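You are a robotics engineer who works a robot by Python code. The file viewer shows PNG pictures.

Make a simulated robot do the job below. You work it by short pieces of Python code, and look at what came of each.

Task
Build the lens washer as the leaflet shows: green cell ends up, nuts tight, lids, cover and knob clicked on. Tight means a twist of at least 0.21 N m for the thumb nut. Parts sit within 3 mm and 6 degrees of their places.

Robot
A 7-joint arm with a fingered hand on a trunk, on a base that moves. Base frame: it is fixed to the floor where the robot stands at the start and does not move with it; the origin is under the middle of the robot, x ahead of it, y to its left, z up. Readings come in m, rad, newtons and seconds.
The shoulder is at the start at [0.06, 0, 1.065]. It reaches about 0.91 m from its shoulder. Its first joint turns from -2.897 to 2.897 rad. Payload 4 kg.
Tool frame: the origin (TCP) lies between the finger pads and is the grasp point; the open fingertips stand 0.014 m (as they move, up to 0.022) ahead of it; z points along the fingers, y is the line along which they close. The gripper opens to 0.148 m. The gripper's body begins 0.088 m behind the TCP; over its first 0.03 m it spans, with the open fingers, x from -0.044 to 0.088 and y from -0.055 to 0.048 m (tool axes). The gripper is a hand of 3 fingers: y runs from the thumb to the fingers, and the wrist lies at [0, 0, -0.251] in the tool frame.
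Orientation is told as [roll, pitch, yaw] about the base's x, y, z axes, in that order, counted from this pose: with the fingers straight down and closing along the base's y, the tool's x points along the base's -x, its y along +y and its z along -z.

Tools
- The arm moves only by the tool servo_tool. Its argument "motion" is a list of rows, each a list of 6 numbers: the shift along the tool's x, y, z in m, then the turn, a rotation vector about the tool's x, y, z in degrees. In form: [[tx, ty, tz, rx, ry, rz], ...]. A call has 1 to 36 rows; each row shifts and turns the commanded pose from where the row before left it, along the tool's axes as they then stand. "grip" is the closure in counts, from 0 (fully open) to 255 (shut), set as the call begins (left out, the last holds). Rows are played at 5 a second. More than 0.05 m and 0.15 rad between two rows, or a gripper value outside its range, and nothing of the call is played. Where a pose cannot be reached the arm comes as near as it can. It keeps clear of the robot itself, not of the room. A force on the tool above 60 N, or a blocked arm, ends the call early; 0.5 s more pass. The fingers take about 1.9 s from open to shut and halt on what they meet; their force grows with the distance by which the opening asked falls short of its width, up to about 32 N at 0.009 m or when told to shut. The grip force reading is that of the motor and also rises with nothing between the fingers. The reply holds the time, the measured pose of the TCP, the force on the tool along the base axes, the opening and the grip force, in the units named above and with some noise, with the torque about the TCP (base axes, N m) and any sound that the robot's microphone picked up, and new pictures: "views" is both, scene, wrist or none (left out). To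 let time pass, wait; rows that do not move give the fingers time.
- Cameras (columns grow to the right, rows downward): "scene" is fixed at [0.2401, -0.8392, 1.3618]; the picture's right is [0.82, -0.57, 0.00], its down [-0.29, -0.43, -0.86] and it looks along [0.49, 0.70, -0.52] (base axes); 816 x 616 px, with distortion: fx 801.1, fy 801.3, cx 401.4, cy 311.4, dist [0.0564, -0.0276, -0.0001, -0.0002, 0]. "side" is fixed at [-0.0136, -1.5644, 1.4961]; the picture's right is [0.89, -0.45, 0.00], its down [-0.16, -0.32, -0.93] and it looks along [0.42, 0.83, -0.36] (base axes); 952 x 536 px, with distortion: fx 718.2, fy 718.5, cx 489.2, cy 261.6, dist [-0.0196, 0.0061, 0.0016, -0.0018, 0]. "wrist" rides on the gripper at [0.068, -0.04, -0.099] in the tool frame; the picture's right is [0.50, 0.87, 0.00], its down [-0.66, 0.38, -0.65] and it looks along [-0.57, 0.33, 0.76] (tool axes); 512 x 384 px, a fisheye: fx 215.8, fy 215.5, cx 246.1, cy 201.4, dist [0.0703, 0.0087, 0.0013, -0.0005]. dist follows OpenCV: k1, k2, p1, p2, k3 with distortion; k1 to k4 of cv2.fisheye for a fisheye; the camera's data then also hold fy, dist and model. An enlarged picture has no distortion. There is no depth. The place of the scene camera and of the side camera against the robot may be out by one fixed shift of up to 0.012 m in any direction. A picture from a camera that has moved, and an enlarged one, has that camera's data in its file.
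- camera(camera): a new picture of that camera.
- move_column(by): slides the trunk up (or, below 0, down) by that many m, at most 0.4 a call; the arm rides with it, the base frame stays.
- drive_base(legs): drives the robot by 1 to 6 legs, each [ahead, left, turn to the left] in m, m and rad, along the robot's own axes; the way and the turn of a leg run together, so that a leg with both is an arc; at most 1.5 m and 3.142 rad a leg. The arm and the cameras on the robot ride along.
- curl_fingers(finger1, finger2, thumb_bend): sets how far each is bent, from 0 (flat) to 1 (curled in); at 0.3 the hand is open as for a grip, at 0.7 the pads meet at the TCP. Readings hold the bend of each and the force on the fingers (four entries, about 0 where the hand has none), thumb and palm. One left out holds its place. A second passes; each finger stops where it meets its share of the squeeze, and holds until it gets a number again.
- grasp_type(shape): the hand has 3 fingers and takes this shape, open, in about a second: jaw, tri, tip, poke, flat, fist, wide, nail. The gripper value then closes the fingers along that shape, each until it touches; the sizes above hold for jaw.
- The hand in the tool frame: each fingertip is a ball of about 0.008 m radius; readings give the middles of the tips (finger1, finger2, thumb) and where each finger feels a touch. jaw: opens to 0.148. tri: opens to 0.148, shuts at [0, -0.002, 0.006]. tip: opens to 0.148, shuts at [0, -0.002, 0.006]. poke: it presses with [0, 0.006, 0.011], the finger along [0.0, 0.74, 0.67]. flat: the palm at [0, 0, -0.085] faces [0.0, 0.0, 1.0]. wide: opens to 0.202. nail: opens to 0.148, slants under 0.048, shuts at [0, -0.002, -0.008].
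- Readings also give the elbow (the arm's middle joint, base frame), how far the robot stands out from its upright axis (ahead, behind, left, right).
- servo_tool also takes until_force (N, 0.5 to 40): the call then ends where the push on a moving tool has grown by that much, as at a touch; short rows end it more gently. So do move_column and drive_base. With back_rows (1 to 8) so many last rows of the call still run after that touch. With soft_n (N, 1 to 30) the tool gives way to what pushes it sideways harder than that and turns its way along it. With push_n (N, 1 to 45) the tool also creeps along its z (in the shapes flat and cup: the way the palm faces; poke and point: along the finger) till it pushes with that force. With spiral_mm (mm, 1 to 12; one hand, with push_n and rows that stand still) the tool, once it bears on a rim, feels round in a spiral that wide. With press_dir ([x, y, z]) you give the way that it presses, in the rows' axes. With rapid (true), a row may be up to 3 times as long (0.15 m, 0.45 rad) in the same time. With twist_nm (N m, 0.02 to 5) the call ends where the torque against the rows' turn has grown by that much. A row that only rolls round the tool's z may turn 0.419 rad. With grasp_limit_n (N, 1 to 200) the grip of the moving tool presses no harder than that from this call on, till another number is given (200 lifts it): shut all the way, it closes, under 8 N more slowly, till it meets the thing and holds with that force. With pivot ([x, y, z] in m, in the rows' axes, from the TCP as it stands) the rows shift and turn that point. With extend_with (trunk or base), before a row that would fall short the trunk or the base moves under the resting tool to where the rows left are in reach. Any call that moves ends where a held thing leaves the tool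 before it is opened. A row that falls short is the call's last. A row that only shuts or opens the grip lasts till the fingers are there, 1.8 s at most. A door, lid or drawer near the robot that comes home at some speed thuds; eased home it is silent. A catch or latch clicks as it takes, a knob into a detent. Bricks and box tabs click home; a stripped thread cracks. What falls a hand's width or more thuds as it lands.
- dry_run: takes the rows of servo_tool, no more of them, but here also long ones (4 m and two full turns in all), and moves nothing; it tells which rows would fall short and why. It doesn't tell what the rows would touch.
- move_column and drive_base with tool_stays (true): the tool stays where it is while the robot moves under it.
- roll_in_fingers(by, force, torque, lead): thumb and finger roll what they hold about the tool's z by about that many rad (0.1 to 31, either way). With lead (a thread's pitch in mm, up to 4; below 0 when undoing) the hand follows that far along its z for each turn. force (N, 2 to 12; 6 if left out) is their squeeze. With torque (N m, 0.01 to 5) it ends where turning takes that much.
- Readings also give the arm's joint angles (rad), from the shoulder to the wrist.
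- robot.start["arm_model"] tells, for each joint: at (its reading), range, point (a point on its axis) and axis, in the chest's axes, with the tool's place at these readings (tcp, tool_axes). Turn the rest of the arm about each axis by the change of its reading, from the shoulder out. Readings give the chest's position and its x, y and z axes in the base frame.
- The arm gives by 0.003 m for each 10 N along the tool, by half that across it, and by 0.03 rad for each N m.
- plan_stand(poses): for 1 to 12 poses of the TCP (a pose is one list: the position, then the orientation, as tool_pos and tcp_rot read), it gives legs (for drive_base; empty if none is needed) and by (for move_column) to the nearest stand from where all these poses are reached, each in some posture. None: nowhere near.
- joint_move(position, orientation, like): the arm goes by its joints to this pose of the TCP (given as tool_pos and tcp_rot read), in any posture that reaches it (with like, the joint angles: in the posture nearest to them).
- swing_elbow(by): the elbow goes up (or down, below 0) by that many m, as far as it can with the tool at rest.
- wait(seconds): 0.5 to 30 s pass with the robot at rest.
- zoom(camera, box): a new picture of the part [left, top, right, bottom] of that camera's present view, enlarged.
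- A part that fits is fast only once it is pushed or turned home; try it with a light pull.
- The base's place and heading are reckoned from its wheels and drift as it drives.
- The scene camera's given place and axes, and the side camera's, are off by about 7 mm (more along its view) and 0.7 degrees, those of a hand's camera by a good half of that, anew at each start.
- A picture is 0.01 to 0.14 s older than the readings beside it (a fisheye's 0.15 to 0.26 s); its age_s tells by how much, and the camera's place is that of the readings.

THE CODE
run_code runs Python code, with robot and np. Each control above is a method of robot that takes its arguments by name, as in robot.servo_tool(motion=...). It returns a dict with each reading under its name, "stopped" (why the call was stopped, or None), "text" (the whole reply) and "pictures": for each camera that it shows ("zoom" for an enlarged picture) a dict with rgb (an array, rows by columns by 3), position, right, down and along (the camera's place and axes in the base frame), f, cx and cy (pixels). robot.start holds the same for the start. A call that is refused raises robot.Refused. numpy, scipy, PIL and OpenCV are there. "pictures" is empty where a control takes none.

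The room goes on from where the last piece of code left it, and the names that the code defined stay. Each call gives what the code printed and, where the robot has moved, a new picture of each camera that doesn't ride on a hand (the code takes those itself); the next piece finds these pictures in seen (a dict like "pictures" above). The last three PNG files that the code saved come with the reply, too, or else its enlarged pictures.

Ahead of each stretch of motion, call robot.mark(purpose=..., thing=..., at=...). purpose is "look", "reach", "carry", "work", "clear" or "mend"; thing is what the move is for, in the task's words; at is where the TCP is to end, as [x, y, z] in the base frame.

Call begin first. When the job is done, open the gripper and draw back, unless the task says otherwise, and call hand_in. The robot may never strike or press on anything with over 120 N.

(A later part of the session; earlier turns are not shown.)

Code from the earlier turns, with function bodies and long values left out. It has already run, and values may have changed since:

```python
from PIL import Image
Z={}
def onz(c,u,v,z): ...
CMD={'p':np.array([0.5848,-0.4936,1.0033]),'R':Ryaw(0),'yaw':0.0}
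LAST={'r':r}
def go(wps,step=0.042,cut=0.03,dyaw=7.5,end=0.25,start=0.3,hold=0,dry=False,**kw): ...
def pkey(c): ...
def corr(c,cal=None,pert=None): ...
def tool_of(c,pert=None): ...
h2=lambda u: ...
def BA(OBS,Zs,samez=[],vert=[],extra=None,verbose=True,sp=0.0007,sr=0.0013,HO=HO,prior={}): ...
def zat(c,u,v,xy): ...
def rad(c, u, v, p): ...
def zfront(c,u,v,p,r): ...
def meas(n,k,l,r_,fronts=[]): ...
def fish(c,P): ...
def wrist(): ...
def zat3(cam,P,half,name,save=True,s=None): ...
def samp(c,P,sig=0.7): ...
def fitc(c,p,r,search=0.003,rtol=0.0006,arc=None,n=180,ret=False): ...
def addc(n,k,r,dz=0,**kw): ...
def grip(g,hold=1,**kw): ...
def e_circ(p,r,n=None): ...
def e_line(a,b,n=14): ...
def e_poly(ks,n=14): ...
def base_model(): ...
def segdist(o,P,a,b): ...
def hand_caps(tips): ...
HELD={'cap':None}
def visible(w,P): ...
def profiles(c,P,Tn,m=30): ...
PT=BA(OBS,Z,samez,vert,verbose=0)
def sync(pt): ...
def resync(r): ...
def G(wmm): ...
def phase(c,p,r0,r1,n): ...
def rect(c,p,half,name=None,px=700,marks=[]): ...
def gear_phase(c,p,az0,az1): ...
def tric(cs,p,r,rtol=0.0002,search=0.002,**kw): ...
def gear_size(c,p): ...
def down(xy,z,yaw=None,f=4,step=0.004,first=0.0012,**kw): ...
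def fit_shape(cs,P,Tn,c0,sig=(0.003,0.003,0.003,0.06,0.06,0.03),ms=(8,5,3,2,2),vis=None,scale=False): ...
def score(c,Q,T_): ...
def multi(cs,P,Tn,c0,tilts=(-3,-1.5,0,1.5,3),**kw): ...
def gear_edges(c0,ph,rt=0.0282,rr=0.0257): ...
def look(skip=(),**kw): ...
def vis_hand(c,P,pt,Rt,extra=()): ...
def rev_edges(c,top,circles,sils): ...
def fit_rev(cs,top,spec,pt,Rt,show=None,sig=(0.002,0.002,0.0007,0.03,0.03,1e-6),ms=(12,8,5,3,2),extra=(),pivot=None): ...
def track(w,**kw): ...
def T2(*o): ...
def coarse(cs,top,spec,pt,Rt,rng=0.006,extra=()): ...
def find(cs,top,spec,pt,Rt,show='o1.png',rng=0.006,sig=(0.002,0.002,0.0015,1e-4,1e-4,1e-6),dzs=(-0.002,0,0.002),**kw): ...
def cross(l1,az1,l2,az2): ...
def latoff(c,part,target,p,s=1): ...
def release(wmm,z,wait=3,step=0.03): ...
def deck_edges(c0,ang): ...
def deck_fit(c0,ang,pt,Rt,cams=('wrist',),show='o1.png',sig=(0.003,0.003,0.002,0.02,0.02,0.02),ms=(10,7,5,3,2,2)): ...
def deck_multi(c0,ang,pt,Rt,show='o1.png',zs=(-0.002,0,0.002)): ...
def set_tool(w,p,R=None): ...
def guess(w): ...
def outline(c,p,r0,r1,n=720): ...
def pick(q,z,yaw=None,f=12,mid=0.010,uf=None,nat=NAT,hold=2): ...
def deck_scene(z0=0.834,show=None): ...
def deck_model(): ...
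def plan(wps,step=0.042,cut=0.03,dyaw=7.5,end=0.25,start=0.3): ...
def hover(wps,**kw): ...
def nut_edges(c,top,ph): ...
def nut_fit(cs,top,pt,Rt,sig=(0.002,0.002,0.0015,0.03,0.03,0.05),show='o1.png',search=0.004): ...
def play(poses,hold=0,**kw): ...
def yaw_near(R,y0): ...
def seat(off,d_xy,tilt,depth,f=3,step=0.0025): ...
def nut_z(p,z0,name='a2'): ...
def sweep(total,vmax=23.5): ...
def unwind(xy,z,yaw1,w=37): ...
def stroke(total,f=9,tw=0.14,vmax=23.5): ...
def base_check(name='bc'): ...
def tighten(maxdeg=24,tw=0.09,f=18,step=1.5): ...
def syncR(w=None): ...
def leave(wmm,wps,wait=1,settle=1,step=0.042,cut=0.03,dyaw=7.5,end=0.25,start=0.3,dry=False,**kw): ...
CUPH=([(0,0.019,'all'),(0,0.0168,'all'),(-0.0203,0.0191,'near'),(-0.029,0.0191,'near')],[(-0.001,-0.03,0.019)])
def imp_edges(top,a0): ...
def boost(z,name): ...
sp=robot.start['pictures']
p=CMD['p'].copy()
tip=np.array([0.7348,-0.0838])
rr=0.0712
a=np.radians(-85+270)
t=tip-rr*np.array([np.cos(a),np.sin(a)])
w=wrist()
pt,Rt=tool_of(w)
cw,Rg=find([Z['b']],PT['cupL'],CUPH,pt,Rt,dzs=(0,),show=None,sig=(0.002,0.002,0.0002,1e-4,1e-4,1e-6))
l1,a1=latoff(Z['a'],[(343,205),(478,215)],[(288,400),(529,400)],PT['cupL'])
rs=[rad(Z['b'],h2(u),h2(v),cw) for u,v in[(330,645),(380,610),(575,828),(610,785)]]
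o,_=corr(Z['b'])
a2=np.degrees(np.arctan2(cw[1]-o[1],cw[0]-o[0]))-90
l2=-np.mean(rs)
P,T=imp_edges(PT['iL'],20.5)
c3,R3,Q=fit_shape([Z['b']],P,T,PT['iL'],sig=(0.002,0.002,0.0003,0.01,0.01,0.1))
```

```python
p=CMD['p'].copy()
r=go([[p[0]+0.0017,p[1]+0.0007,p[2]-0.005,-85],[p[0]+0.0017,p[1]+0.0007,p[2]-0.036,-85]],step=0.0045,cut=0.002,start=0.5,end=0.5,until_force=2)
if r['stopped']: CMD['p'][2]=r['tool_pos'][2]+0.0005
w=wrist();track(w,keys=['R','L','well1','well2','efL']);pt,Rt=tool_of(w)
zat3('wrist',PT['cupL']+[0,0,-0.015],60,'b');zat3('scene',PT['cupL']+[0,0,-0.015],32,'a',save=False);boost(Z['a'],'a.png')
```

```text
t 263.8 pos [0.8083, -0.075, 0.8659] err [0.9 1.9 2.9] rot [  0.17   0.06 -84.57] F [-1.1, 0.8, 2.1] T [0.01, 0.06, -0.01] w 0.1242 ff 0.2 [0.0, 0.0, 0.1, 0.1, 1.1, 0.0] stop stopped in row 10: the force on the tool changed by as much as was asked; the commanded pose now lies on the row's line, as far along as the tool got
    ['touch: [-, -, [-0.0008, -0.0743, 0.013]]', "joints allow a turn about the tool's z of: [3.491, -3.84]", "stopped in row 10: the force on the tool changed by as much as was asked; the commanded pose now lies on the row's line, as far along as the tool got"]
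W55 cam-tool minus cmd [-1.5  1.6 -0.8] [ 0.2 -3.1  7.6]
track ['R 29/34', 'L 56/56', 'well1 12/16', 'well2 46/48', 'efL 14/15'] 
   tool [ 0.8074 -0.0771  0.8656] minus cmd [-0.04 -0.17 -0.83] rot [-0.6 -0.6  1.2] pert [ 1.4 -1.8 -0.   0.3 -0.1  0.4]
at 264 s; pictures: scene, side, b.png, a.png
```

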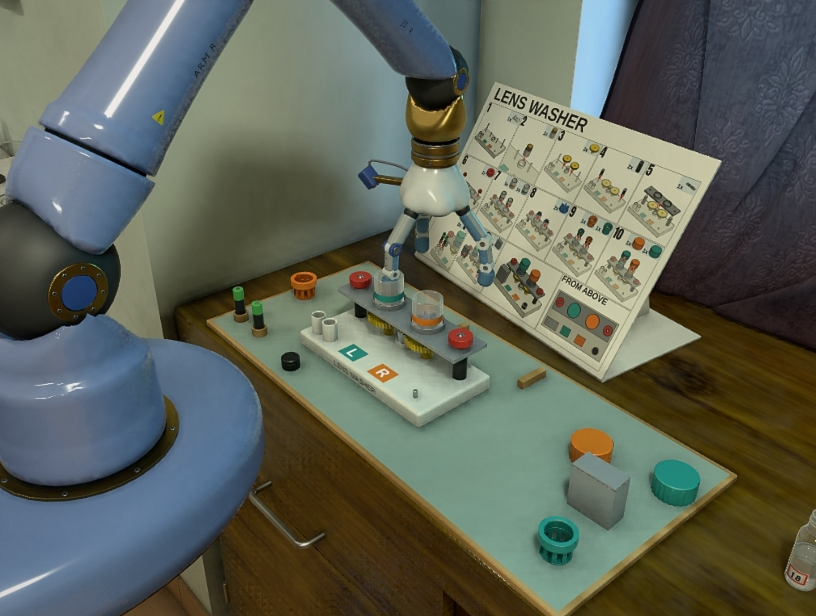

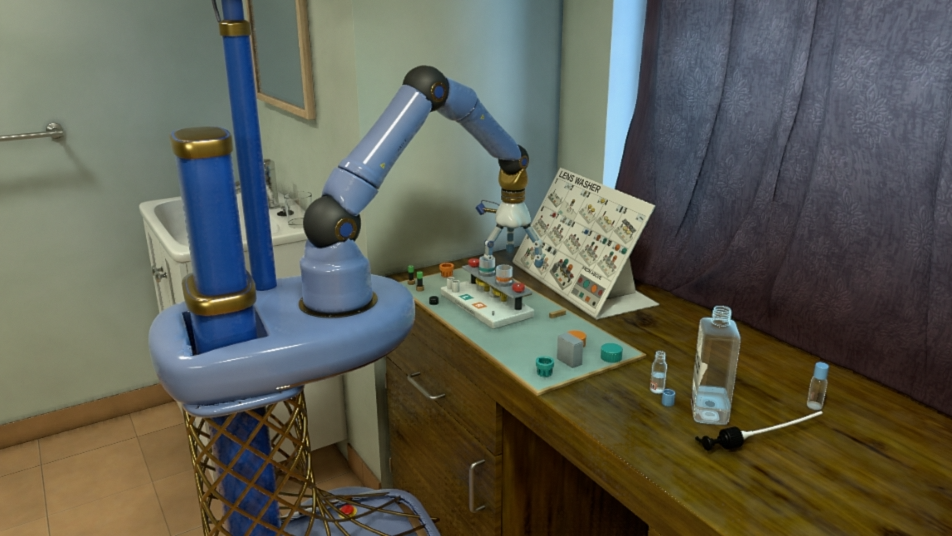

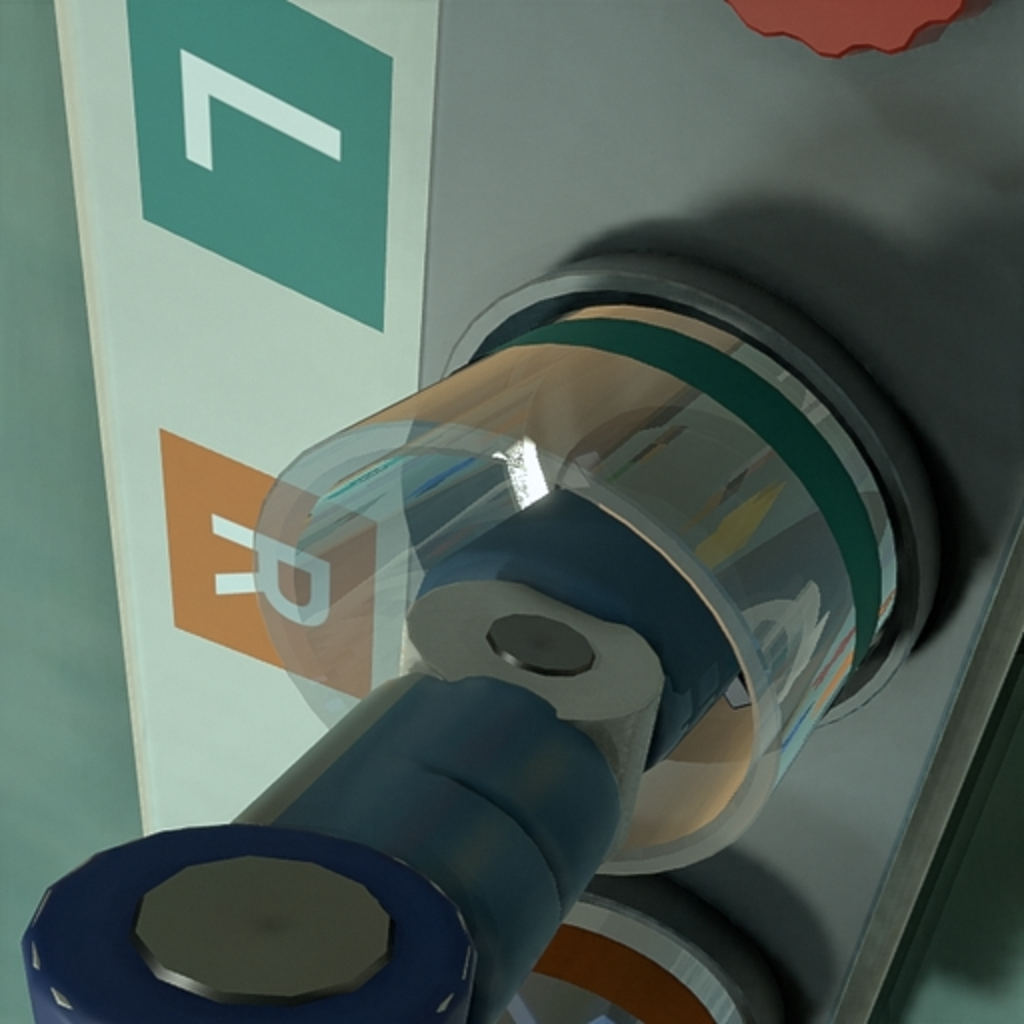

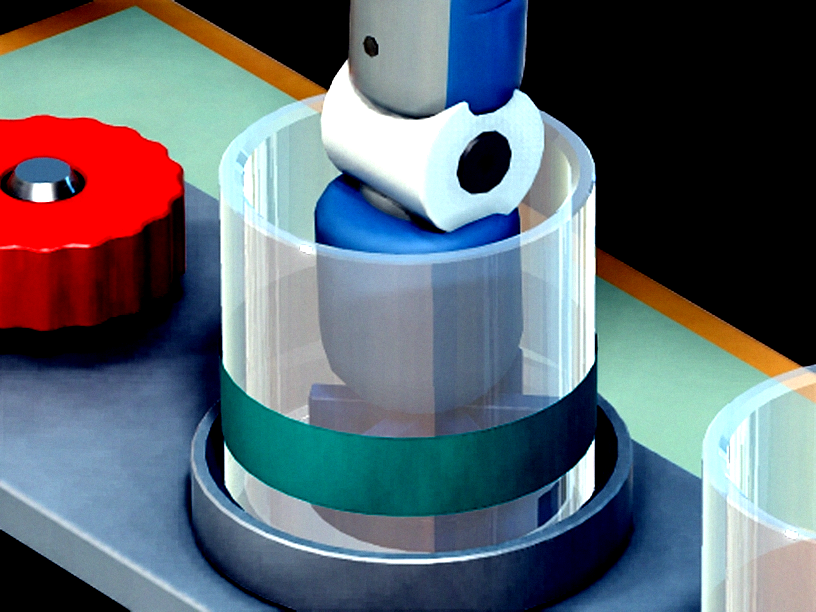

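```python
p=CMD['p'].copy();d=np.array([-0.0015,0.0027,0])
r=play([(p,CMD['R'])]+[(p+d*k/3,CMD['R']) for k in (1,2,3)],hold=1,push_n=2)
CMD['p'][2]=r['tool_pos'][2]
w=wrist();track(w,keys=['R','L','well1','well2','efL']);pt,Rt=tool_of(w)
zat3('wrist',PT['cupL']+[0,0,-0.015],60,'b');zat3('scene',PT['cupL']+[0,0,-0.015],32,'a',save=False);boost(Z['a'],'a.png')
```

```text
t 265.2 pos [0.8066, -0.0744, 0.8655] err [ 0.7 -0.2 -0.9] rot [  0.06   0.06 -84.45] F [-0.1, 0.4, 0.4] T [-0.01, 0.06, -0.01] w 0.1253 ff 0.1 [0.1, 0.0, 0.1, 0.0, 0.8, 0.0] stop None
    ['touch: [-, -, [-0.0026, -0.0742, 0.0129]]', "joints allow a turn about the tool's z of: [3.491, -3.84]"]
W56 cam-tool minus cmd [-0.9  0.9  0.5] [-0.1 -0.4  8.4]
track ['R 0/32', 'L 12/56', 'well1 5/20', 'well2 10/48', 'efL 5/15'] 
   tool [ 0.805  -0.0733  0.866 ] minus cmd [-0.91  0.93  0.5 ] rot [-0.5  0.2 -0.1] pert [ 0.   0.   0.   0.5 -0.2  0.1]
at 265 s; pictures: scene, side, b.png, a.png
```

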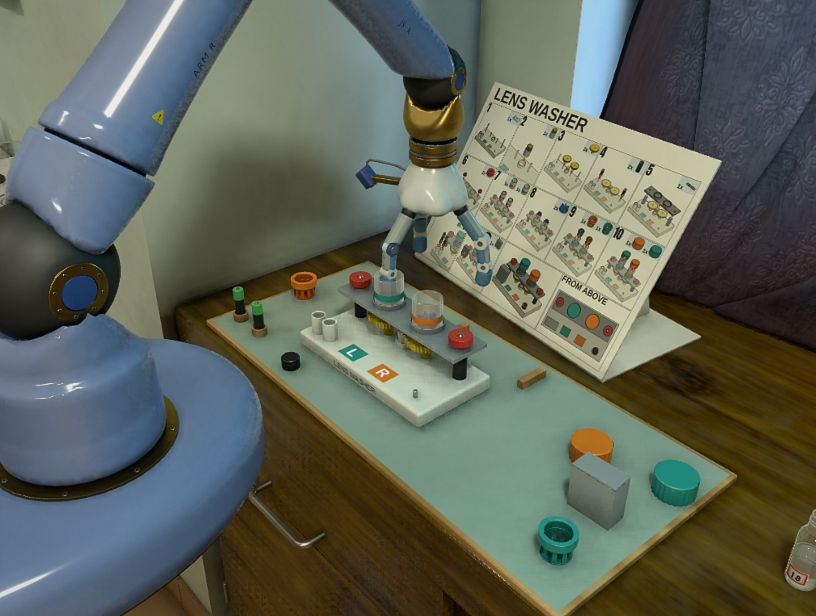

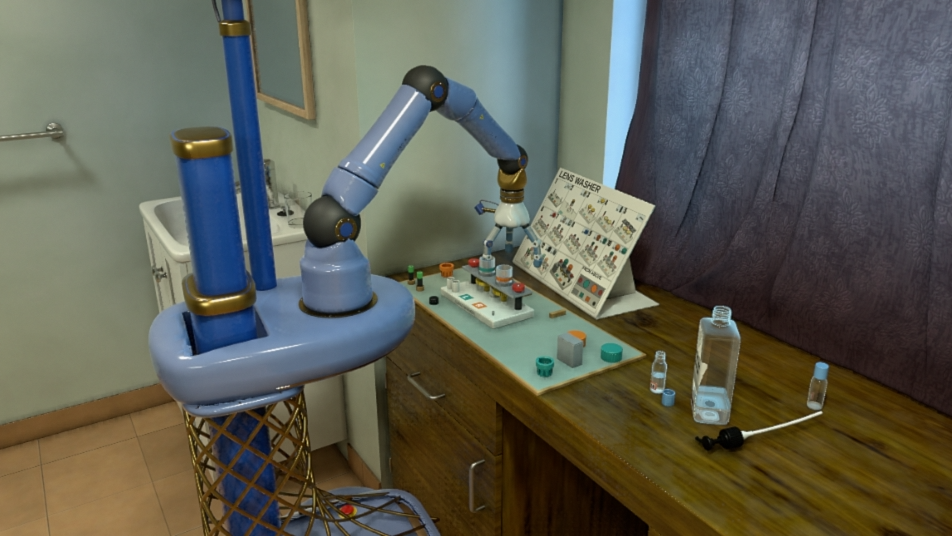

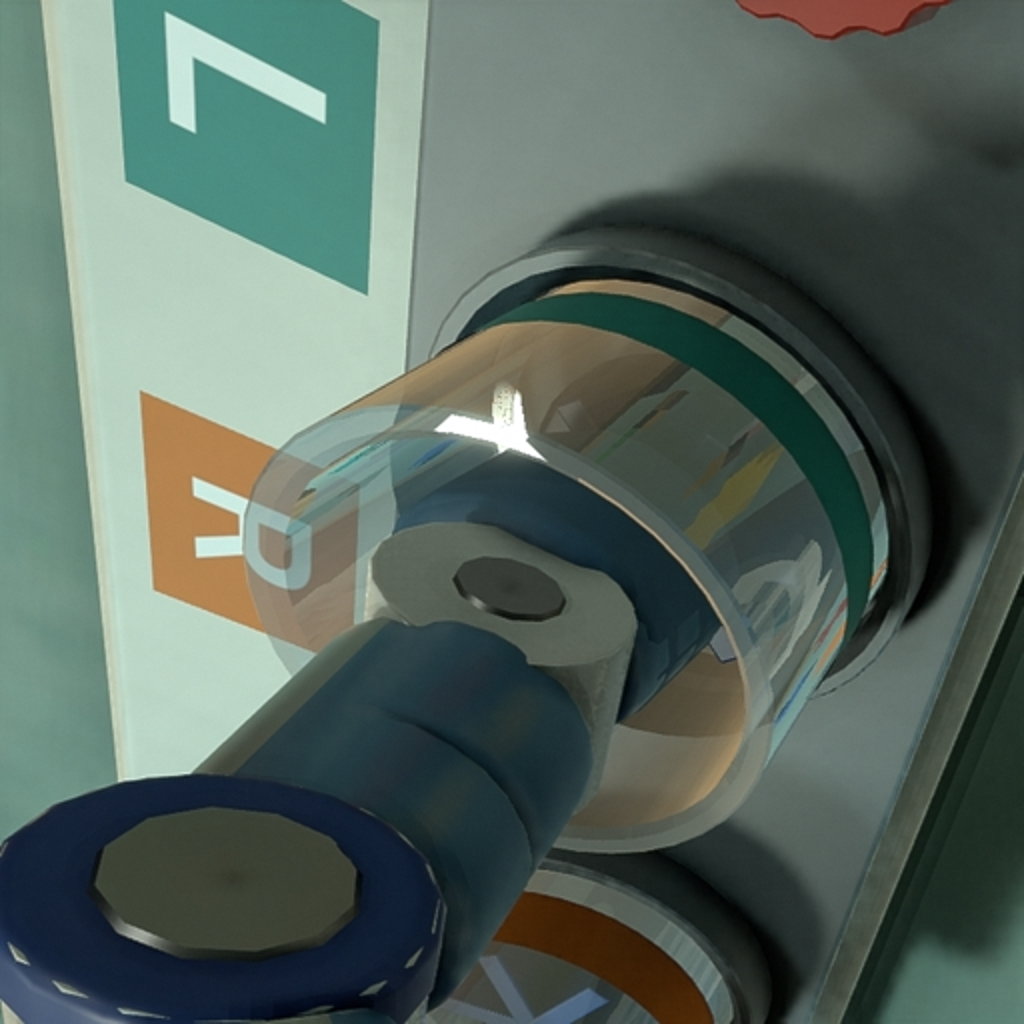

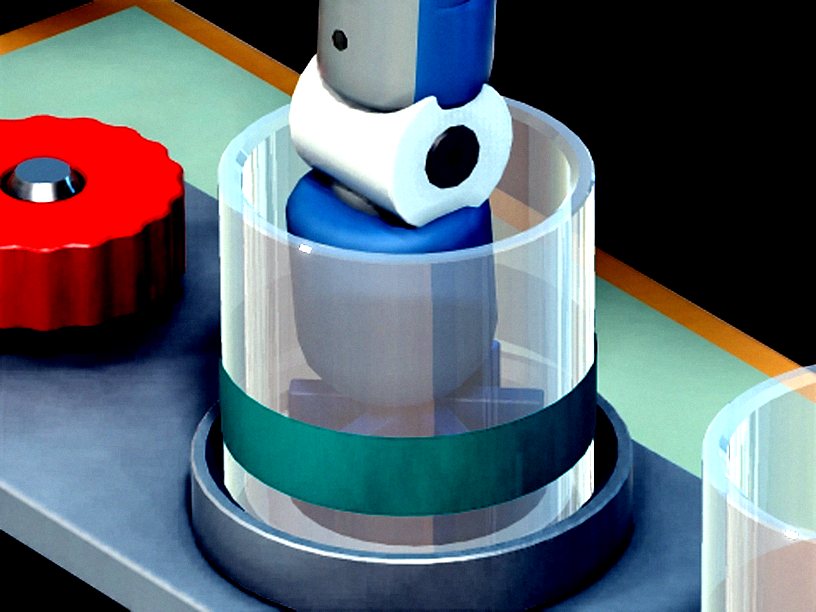

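```python
sync([0.8058,-0.0748,0.8658]);syncR();print(CMD['yaw']);p=CMD['p'].copy();y=CMD['yaw']
robot.mark(purpose='clear',thing='impeller in the teal cup',at=[p[0],p[1],0.91])
go([[p[0],p[1],0.91,y]],step=0.012,start=0.25,end=0.6)
w=wrist();w['cmd']=(CMD['p'].copy(),CMD['R'].copy());track(w,keys=['R','L','well1','well2','efL']);pt,Rt=tool_of(w)
zat3('wrist',PT['cupL']+[0,0,-0.015],45,'b');zat3('scene',PT['cupL']+[0,0,-0.024],20,'a',save=False);boost(Z['a'],'a.png')
cw,Rg=find([Z['b']],PT['cupL'],CUPH,pt,Rt,dzs=(0,),show=None,sig=(0.002,0.002,0.0002,1e-4,1e-4,1e-6))
t0=cw+[0.0003,-0.0008,-0.0248];P,T=imp_edges(t0,22);c3,R3,Q=fit_shape([Z['b']],P,T,t0,sig=(0.002,0.002,0.0003,0.01,0.01,0.1));print(c3,(c3-cw)*1000)
```

```text
-84.45403629807241
t 266.9 pos [0.8058, -0.0738, 0.9082] err [ 0.   1.  -1.8] rot [  0.4    0.   -84.63] F [-0.6, -0.1, -0.7] T [0.01, -0.02, 0.03] w 0.1254 ff 0.0 [0.0, 0.0, 0.0, 0.1, 0.0, 0.1] stop None
    ["joints allow a turn about the tool's z of: [3.491, -3.84]"]
W57 cam-tool minus cmd [-1.8  1.6  0.1] [ 2.4 -3.7 -2. ]
track ['L 36/44', 'well1 18/27', 'well2 41/48', 'efL 16/16'] 
   tool [ 0.8057 -0.075   0.9077] minus cmd [-0.08 -0.2  -2.25] rot [0.9 0.3 0.8] pert [ 1.5 -1.7 -2.5 -0.8 -2.2  0.1]
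     dz 0 [ 0.34 -0.28  0.23] score 0.559
   shape: shift [0.02 0.05 0.14] rot deg [ 0. -0. -0.] scale 0.0000 inl 0.85
   found [ 0.7342 -0.082   0.8745] vs start [ 0.36 -0.23  0.37] vs tool [-71.56  -7.04 -33.28]
   shape: shift [ 0.37  0.44 -0.06] rot deg [ 0.18  0.05 -1.38] scale -0.0000 inl 0.77
[ 0.7348 -0.0824  0.8496] [  0.6743  -0.3648 -24.8619]
at 267 s; pictures: scene, side, b.png, a.png
```

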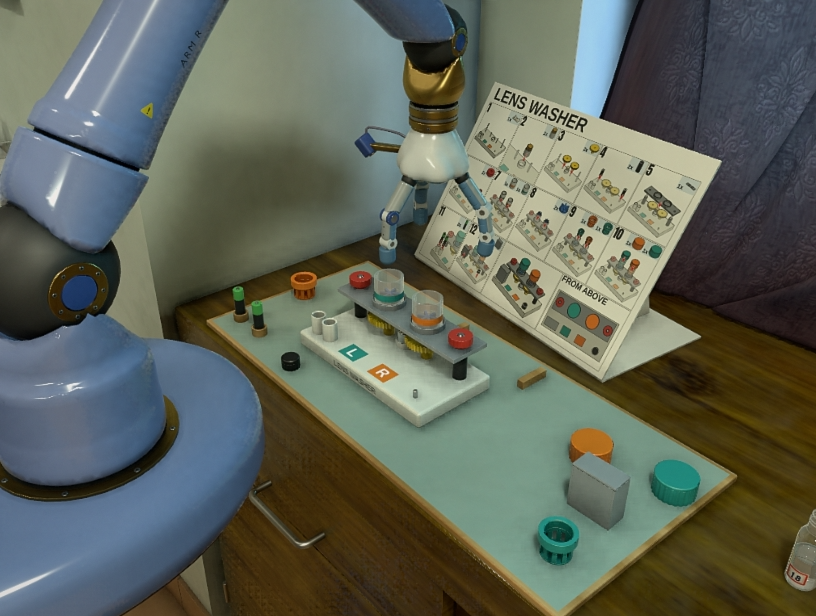

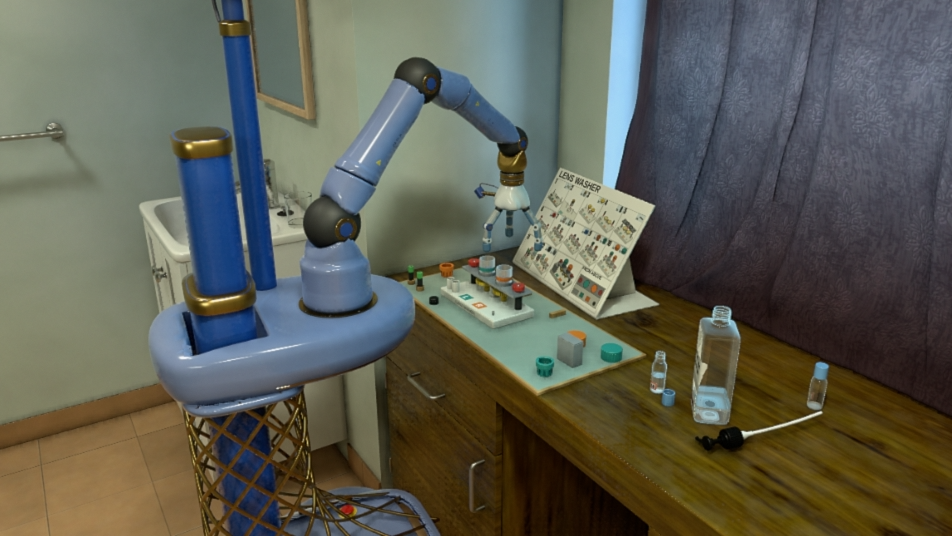

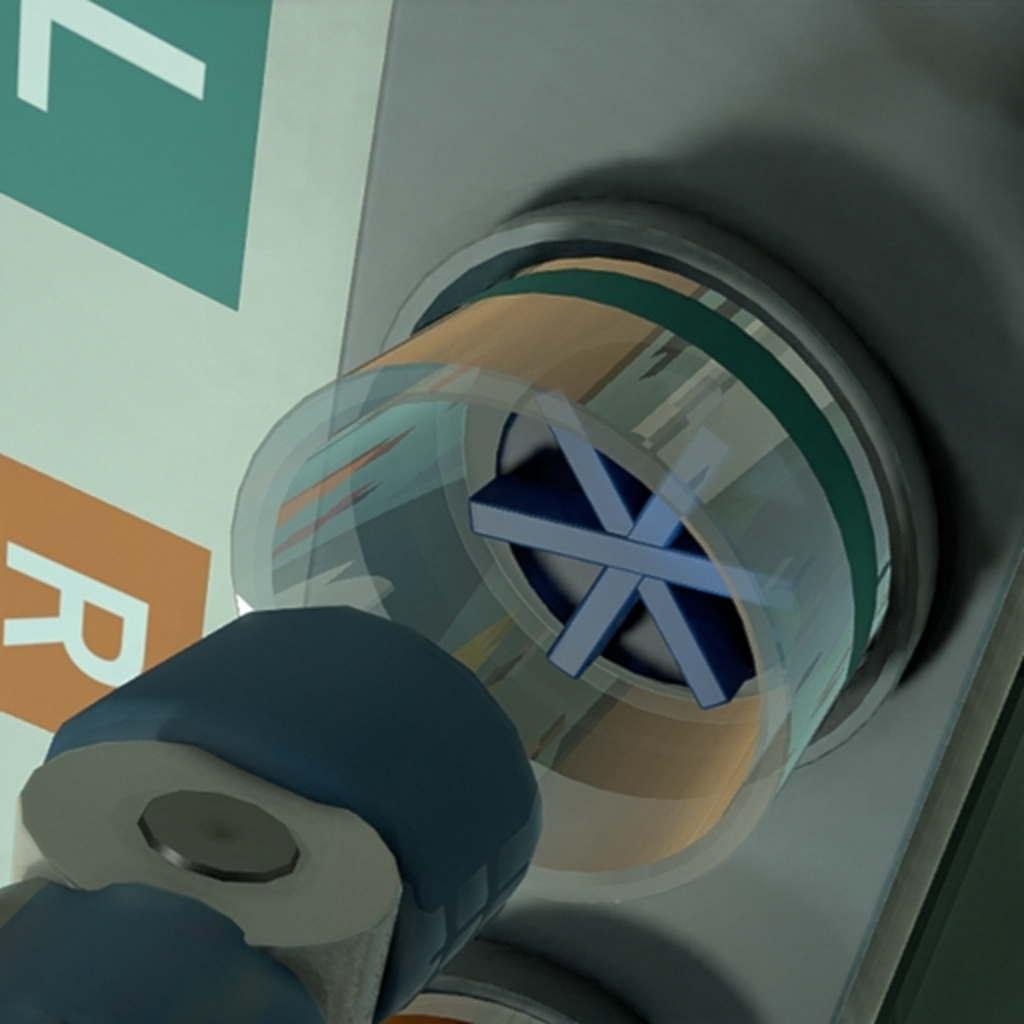

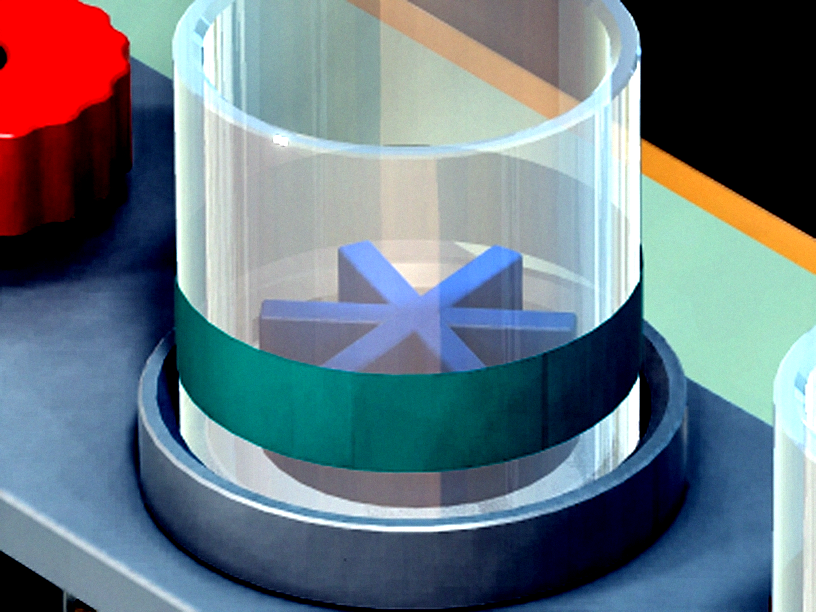

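```python
sync([0.8057,-0.0748,0.9085]);p=CMD['p'].copy();q=PT['baskT'];y=CMD['yaw']
robot.mark(purpose='reach',thing='teal basket',at=[q[0],q[1],0.799])
hover([[p[0]-0.01,p[1]-0.04,0.918,y],[0.70,-0.37,0.915,-88],[q[0],q[1],0.875,-88],[q[0],q[1],0.826,-88]],grip=G(48))
w=wrist();guess(w);pt,Rt=tool_of(w)
zat3('wrist',q-[0,0,0.01],55,'b');zat3('scene',q-[0,0,0.012],45,'a')
BASK=([(0,0.019,'all'),(-0.011,0.019,'near')],[(-0.001,-0.010,0.019)])
c_,Rg=find([Z['b'],Z['a']],q,BASK,pt,Rt)
```

```text
t 270.6 pos [0.6661, -0.4684, 0.8268] err [-1.9  2.9  0.8] rot [  0.23   0.   -88.12] F [0.4, 0.0, -0.5] T [-0.04, 0.01, 0.02] w 0.0475 ff 0.1 [0.0, 0.0, 0.0, 0.1, 0.1, 0.0] stop None
    ["joints allow a turn about the tool's z of: [4.538, -3.316]"]
W58 cam-tool minus cmd [-3.   2.5  1. ] [ 1.7 -4.6 -1.7]
     dz -0.002 [ 0.58  0.71 -1.15] score 0.896
     dz 0 [ 0.67  1.07 -0.33] score 0.750
     dz 0.002 [-1.92 -1.31  2.09] score 0.618
   shape: shift [-0.   -0.    0.01] rot deg [ 0. -0. -0.] scale 0.0000 inl 0.74
   found [ 0.6686 -0.4706  0.7941] vs start [ 0.58  0.7  -1.14] vs tool [  3.04  -2.01 -33.99]
at 271 s; pictures: scene, side, b.png, a.png, o1.png
```

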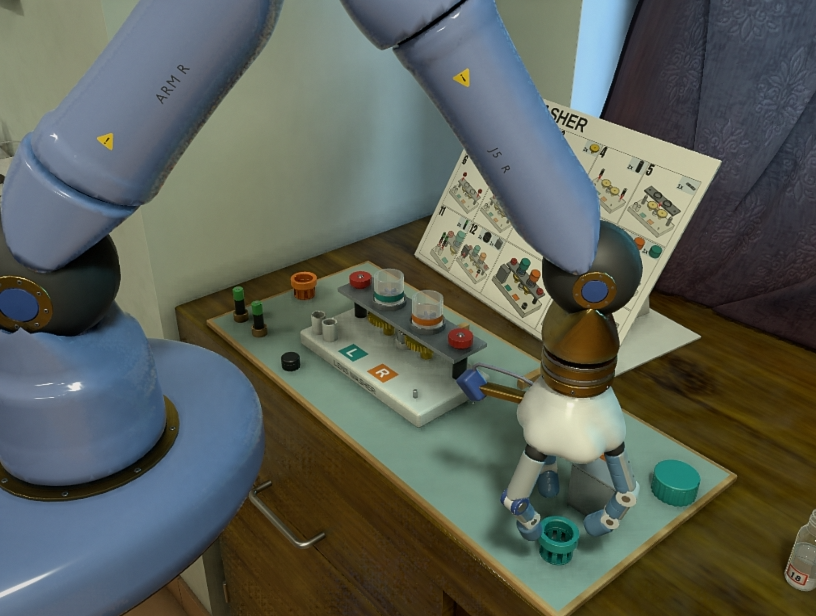

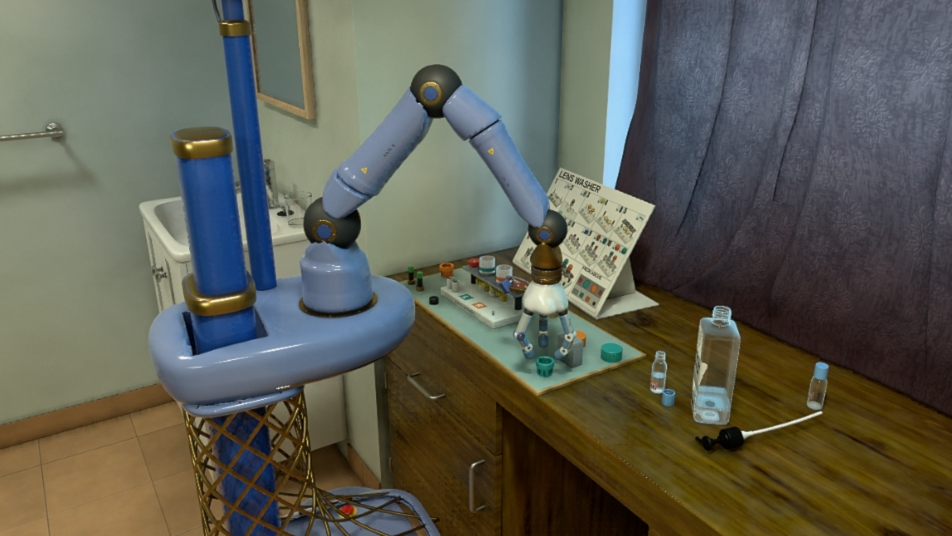

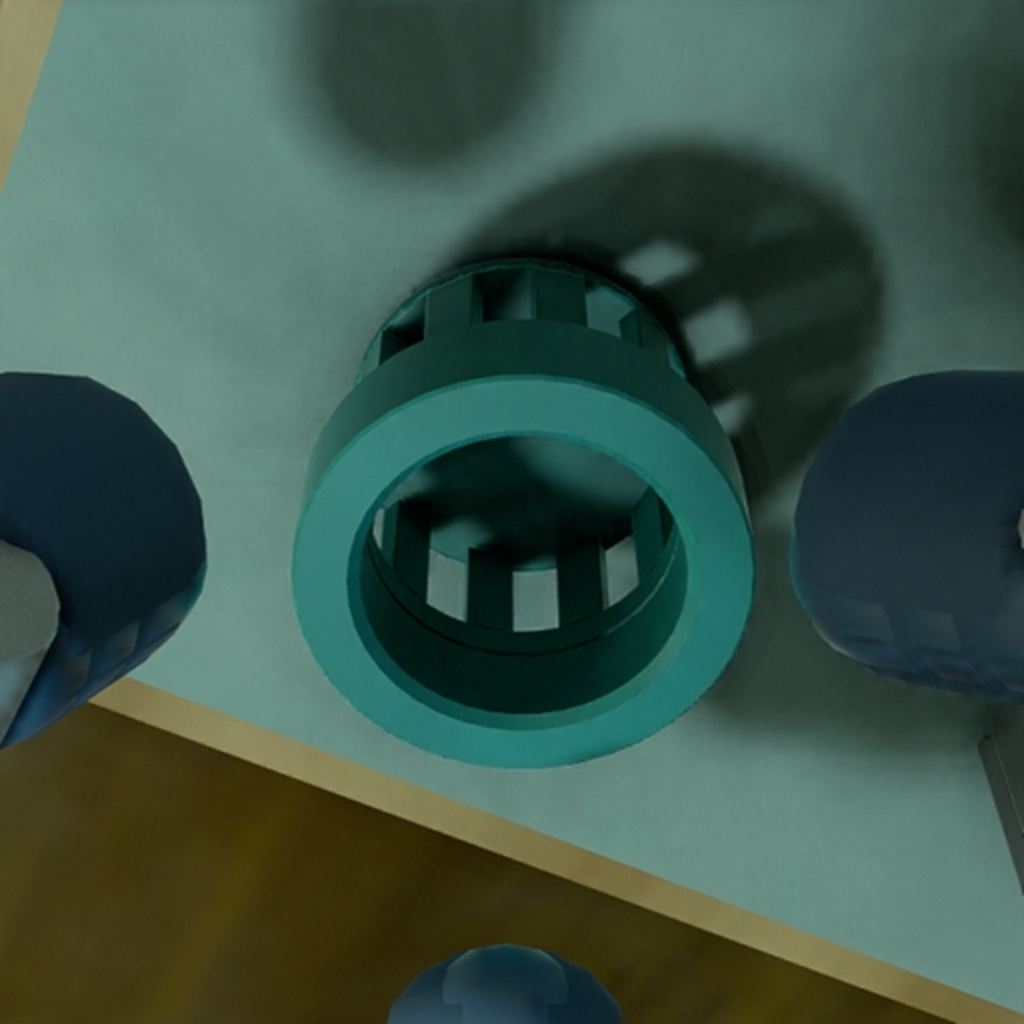

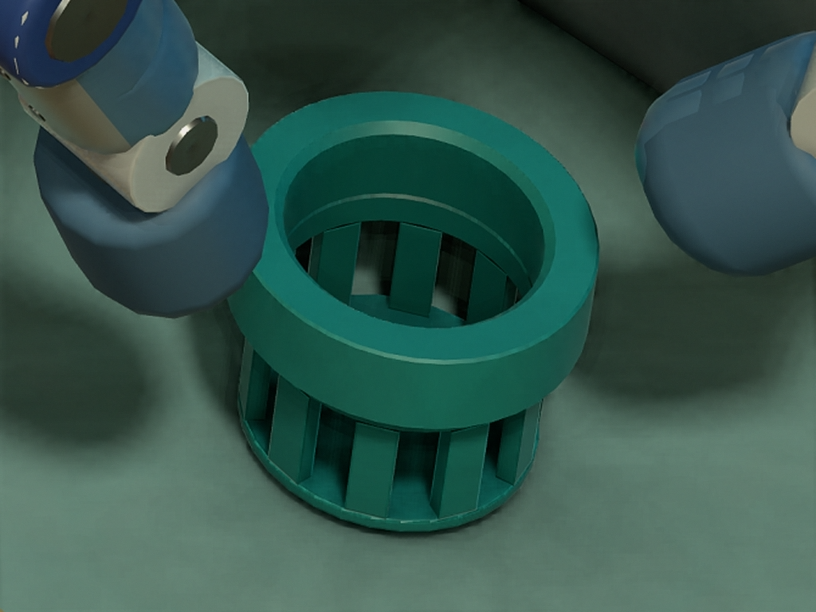

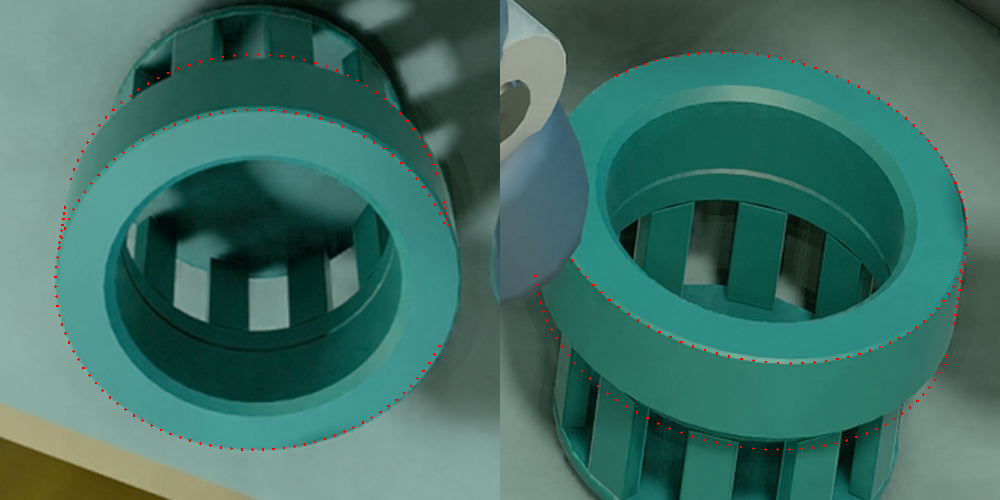

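```python
BASK=([(-0.0003,0.0189,'all'),(0,0.0140,'all'),(-0.010,0.019,'near'),(-0.0283,0.0157,'near')],[(-0.001,-0.009,0.019)])
c_,Rg=find([Z['b']],c_+[0,0,0.0005],BASK,pt,Rt,dzs=(0,),sig=(0.002,0.002,0.001,1e-4,1e-4,1e-6),show='o2.png')
q=c_.copy();sync(q-(c_-pt));syncR();y=CMD['yaw']
r=pick(q,q[2]+0.0042,f=9,nat=np.array([0,0.0005,0]))
w=wrist();guess(w);pt,Rt=tool_of(w)
zat3('wrist',q-[0,0,0.01],70,'b',save=False)
c_,Rg=find([Z['b']],q,BASK,pt,Rt,dzs=(0,),sig=(0.002,0.002,0.001,1e-4,1e-4,1e-6))
print(pt,CMD['p'])
```

```text
dz 0 [-0.62  1.16  1.86] score 0.463
   shape: shift [-0.05  0.19  0.27] rot deg [0. 0. 0.] scale 0.0000 inl 0.64
   found [ 0.6679 -0.4693  0.7967] vs start [-0.67  1.35  2.13] vs tool [  2.37  -0.66 -31.36]
t 271.9 pos [0.6688, -0.4707, 0.8009] err [ 1.4 -1.4 -0. ] rot [ -0.11  -0.23 -88.01] F [0.2, 0.0, 0.3] T [0.02, -0.01, 0.01] w 0.0475 ff 0.0 [0.0, 0.0, 0.1, 0.0, 0.0, 0.0] stop None
    ["joints allow a turn about the tool's z of: [4.538, -3.316]"]
t 273.3 pos [0.6688, -0.4707, 0.8009] err [ 1.4 -1.4 -0. ] rot [ -0.11  -0.23 -88.01] F [-0.4, -1.0, 0.6] T [-0.02, -0.05, -0.01] w 0.0328 ff 8.6 [8.1, 8.1, 0.0, 0.0, 7.8, 0.0] stop None
    ['mean force: [-0.16, 0.07, 0.25]', 'touch: [[0.0151, 0.008, 0.0059], [-0.0166, 0.0087, 0.0058], [0.0, -0.0201, 0.0061]]', "joints allow a turn about the tool's z of: [4.538, -3.316]"]
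   tips r [22.7 24.6 24.4] z [6.1 6.4 6. ] centre [-1.15 -0.53] dia 31.8
W59 cam-tool minus cmd [ 0.3 -0.2 -0.1] [-5.7 -0.5 -0.3]
     dz 0 [-1.31 -1.93  0.3 ] score 0.443
   shape: shift [-0.03  0.06  0.09] rot deg [0. 0. 0.] scale 0.0000 inl 0.55
   found [ 0.6666 -0.4711  0.7971] vs start [-1.34 -1.87  0.38] vs tool [-1.69 -1.05 -4.94]
[ 0.6683 -0.4701  0.8021] [ 0.6674 -0.4693  0.8009]
at 273 s; pictures: scene, side, o2.png, o1.png
```

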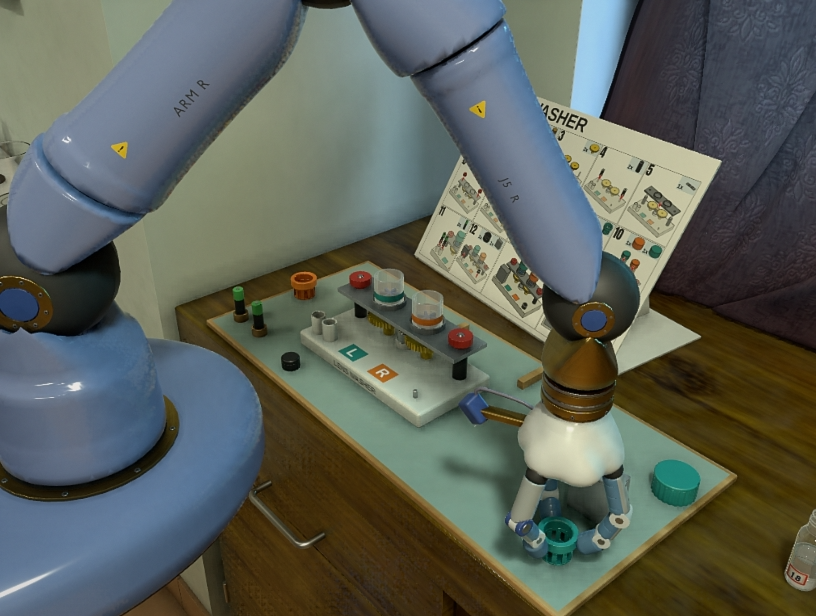

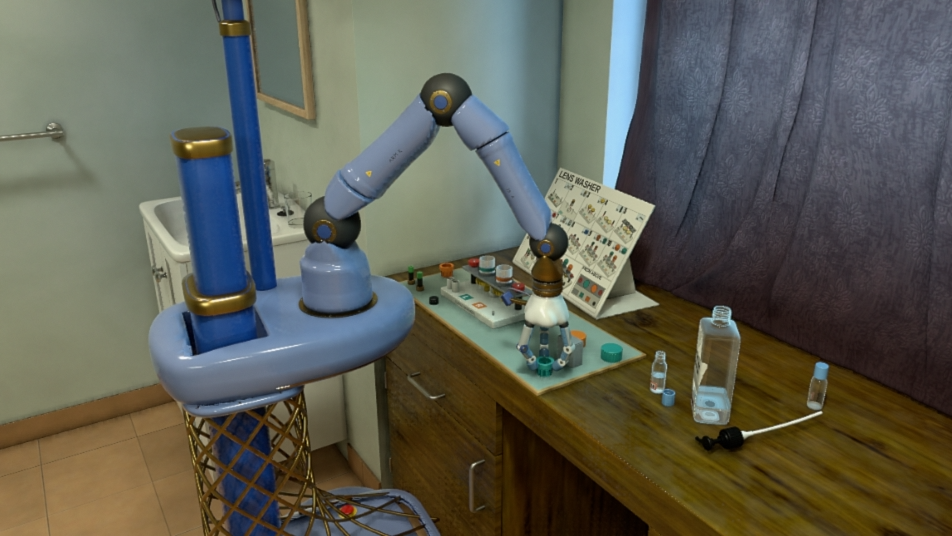

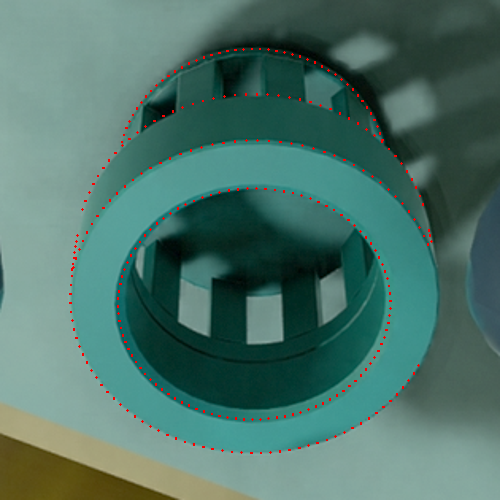

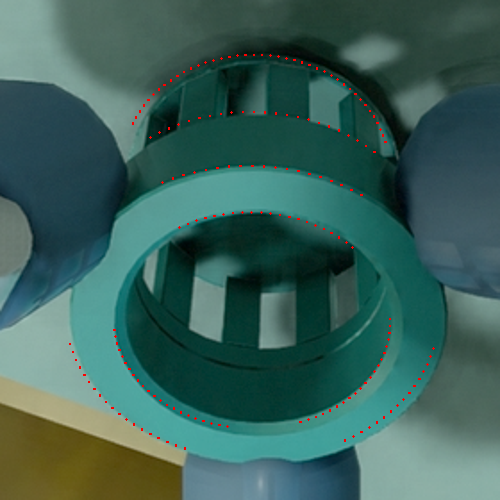

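```python
off=np.array([-0.0009,-0.0008,-0.0055]);HELD['cap']=(np.array([0,0,0.008]),np.array([0,0,0.028]),0.021)
PT['cupL']=np.array([0.7339,-0.0816,0.874])
t=PT['cupL']-off;sync([0.6682,-0.4701,0.8015]);p=CMD['p'].copy()
robot.mark(purpose='carry',thing='teal basket',at=[t[0],t[1],0.890])
hover([[p[0],p[1],0.88,-88],[p[0]+0.025,p[1]+0.15,0.927,-88],[t[0],t[1],0.93,-88],[t[0],t[1],0.9125,-88]],start=0.25)
w=wrist();track(w);pt,Rt=tool_of(w)
zat3('wrist',pt+[0,0,-0.03],65,'b');zat3('scene',PT['cupL']+[0,0,0.006],40,'a')
cw,Rg=find([Z['b']],PT['cupL'],([(0,0.019,'near'),(-0.0203,0.0191,'near'),(-0.029,0.0191,'near')],[(-0.001,-0.03,0.019)]),pt,Rt,dzs=(0,),show=None,sig=(0.002,0.002,0.0002,1e-4,1e-4,1e-6))
```

```text
t 277.3 pos [0.7363, -0.081, 0.9086] err [ 1.5 -0.2 -3.9] rot [ -0.06   0.   -88.01] F [0.1, -0.9, 0.1] T [0.02, -0.04, 0.01] w 0.0329 ff 8.4 [8.1, 8.5, 0.0, 0.0, 7.6, 0.0] stop None
    ['touch: [[0.0153, 0.0095, 0.0055], [-0.0156, 0.008, 0.0056], [0.0005, -0.0187, 0.006]]', "joints allow a turn about the tool's z of: [3.665, -4.189]"]
W60 cam-tool minus cmd [ 1.8 -0.5 -3.3] [ 1.1  2.5 -3.3]
track ['R 14/20', 'L 56/56', 'well1 44/48', 'well2 46/48', 'endL 2/16', 'efL 16/16', 'ebL 13/16', 'efR 3/7'] 
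   tool [ 0.7357 -0.0808  0.9107] minus cmd [ 0.92  0.   -1.83] rot [ 0.5  1.2 -0.8] pert [-1.1  0.5  1.4 -0.6 -0.5  2.4]
     dz 0 [ 0.14 -0.38  0.08] score 0.707
   shape: shift [-0.01  0.02  0.07] rot deg [ 0.  0. -0.] scale 0.0000 inl 0.93
   found [ 0.734  -0.082   0.8741] vs start [ 0.13 -0.35  0.15] vs tool [ -1.69  -1.16 -36.53]
at 277 s; pictures: scene, side, b.png, a.png
```

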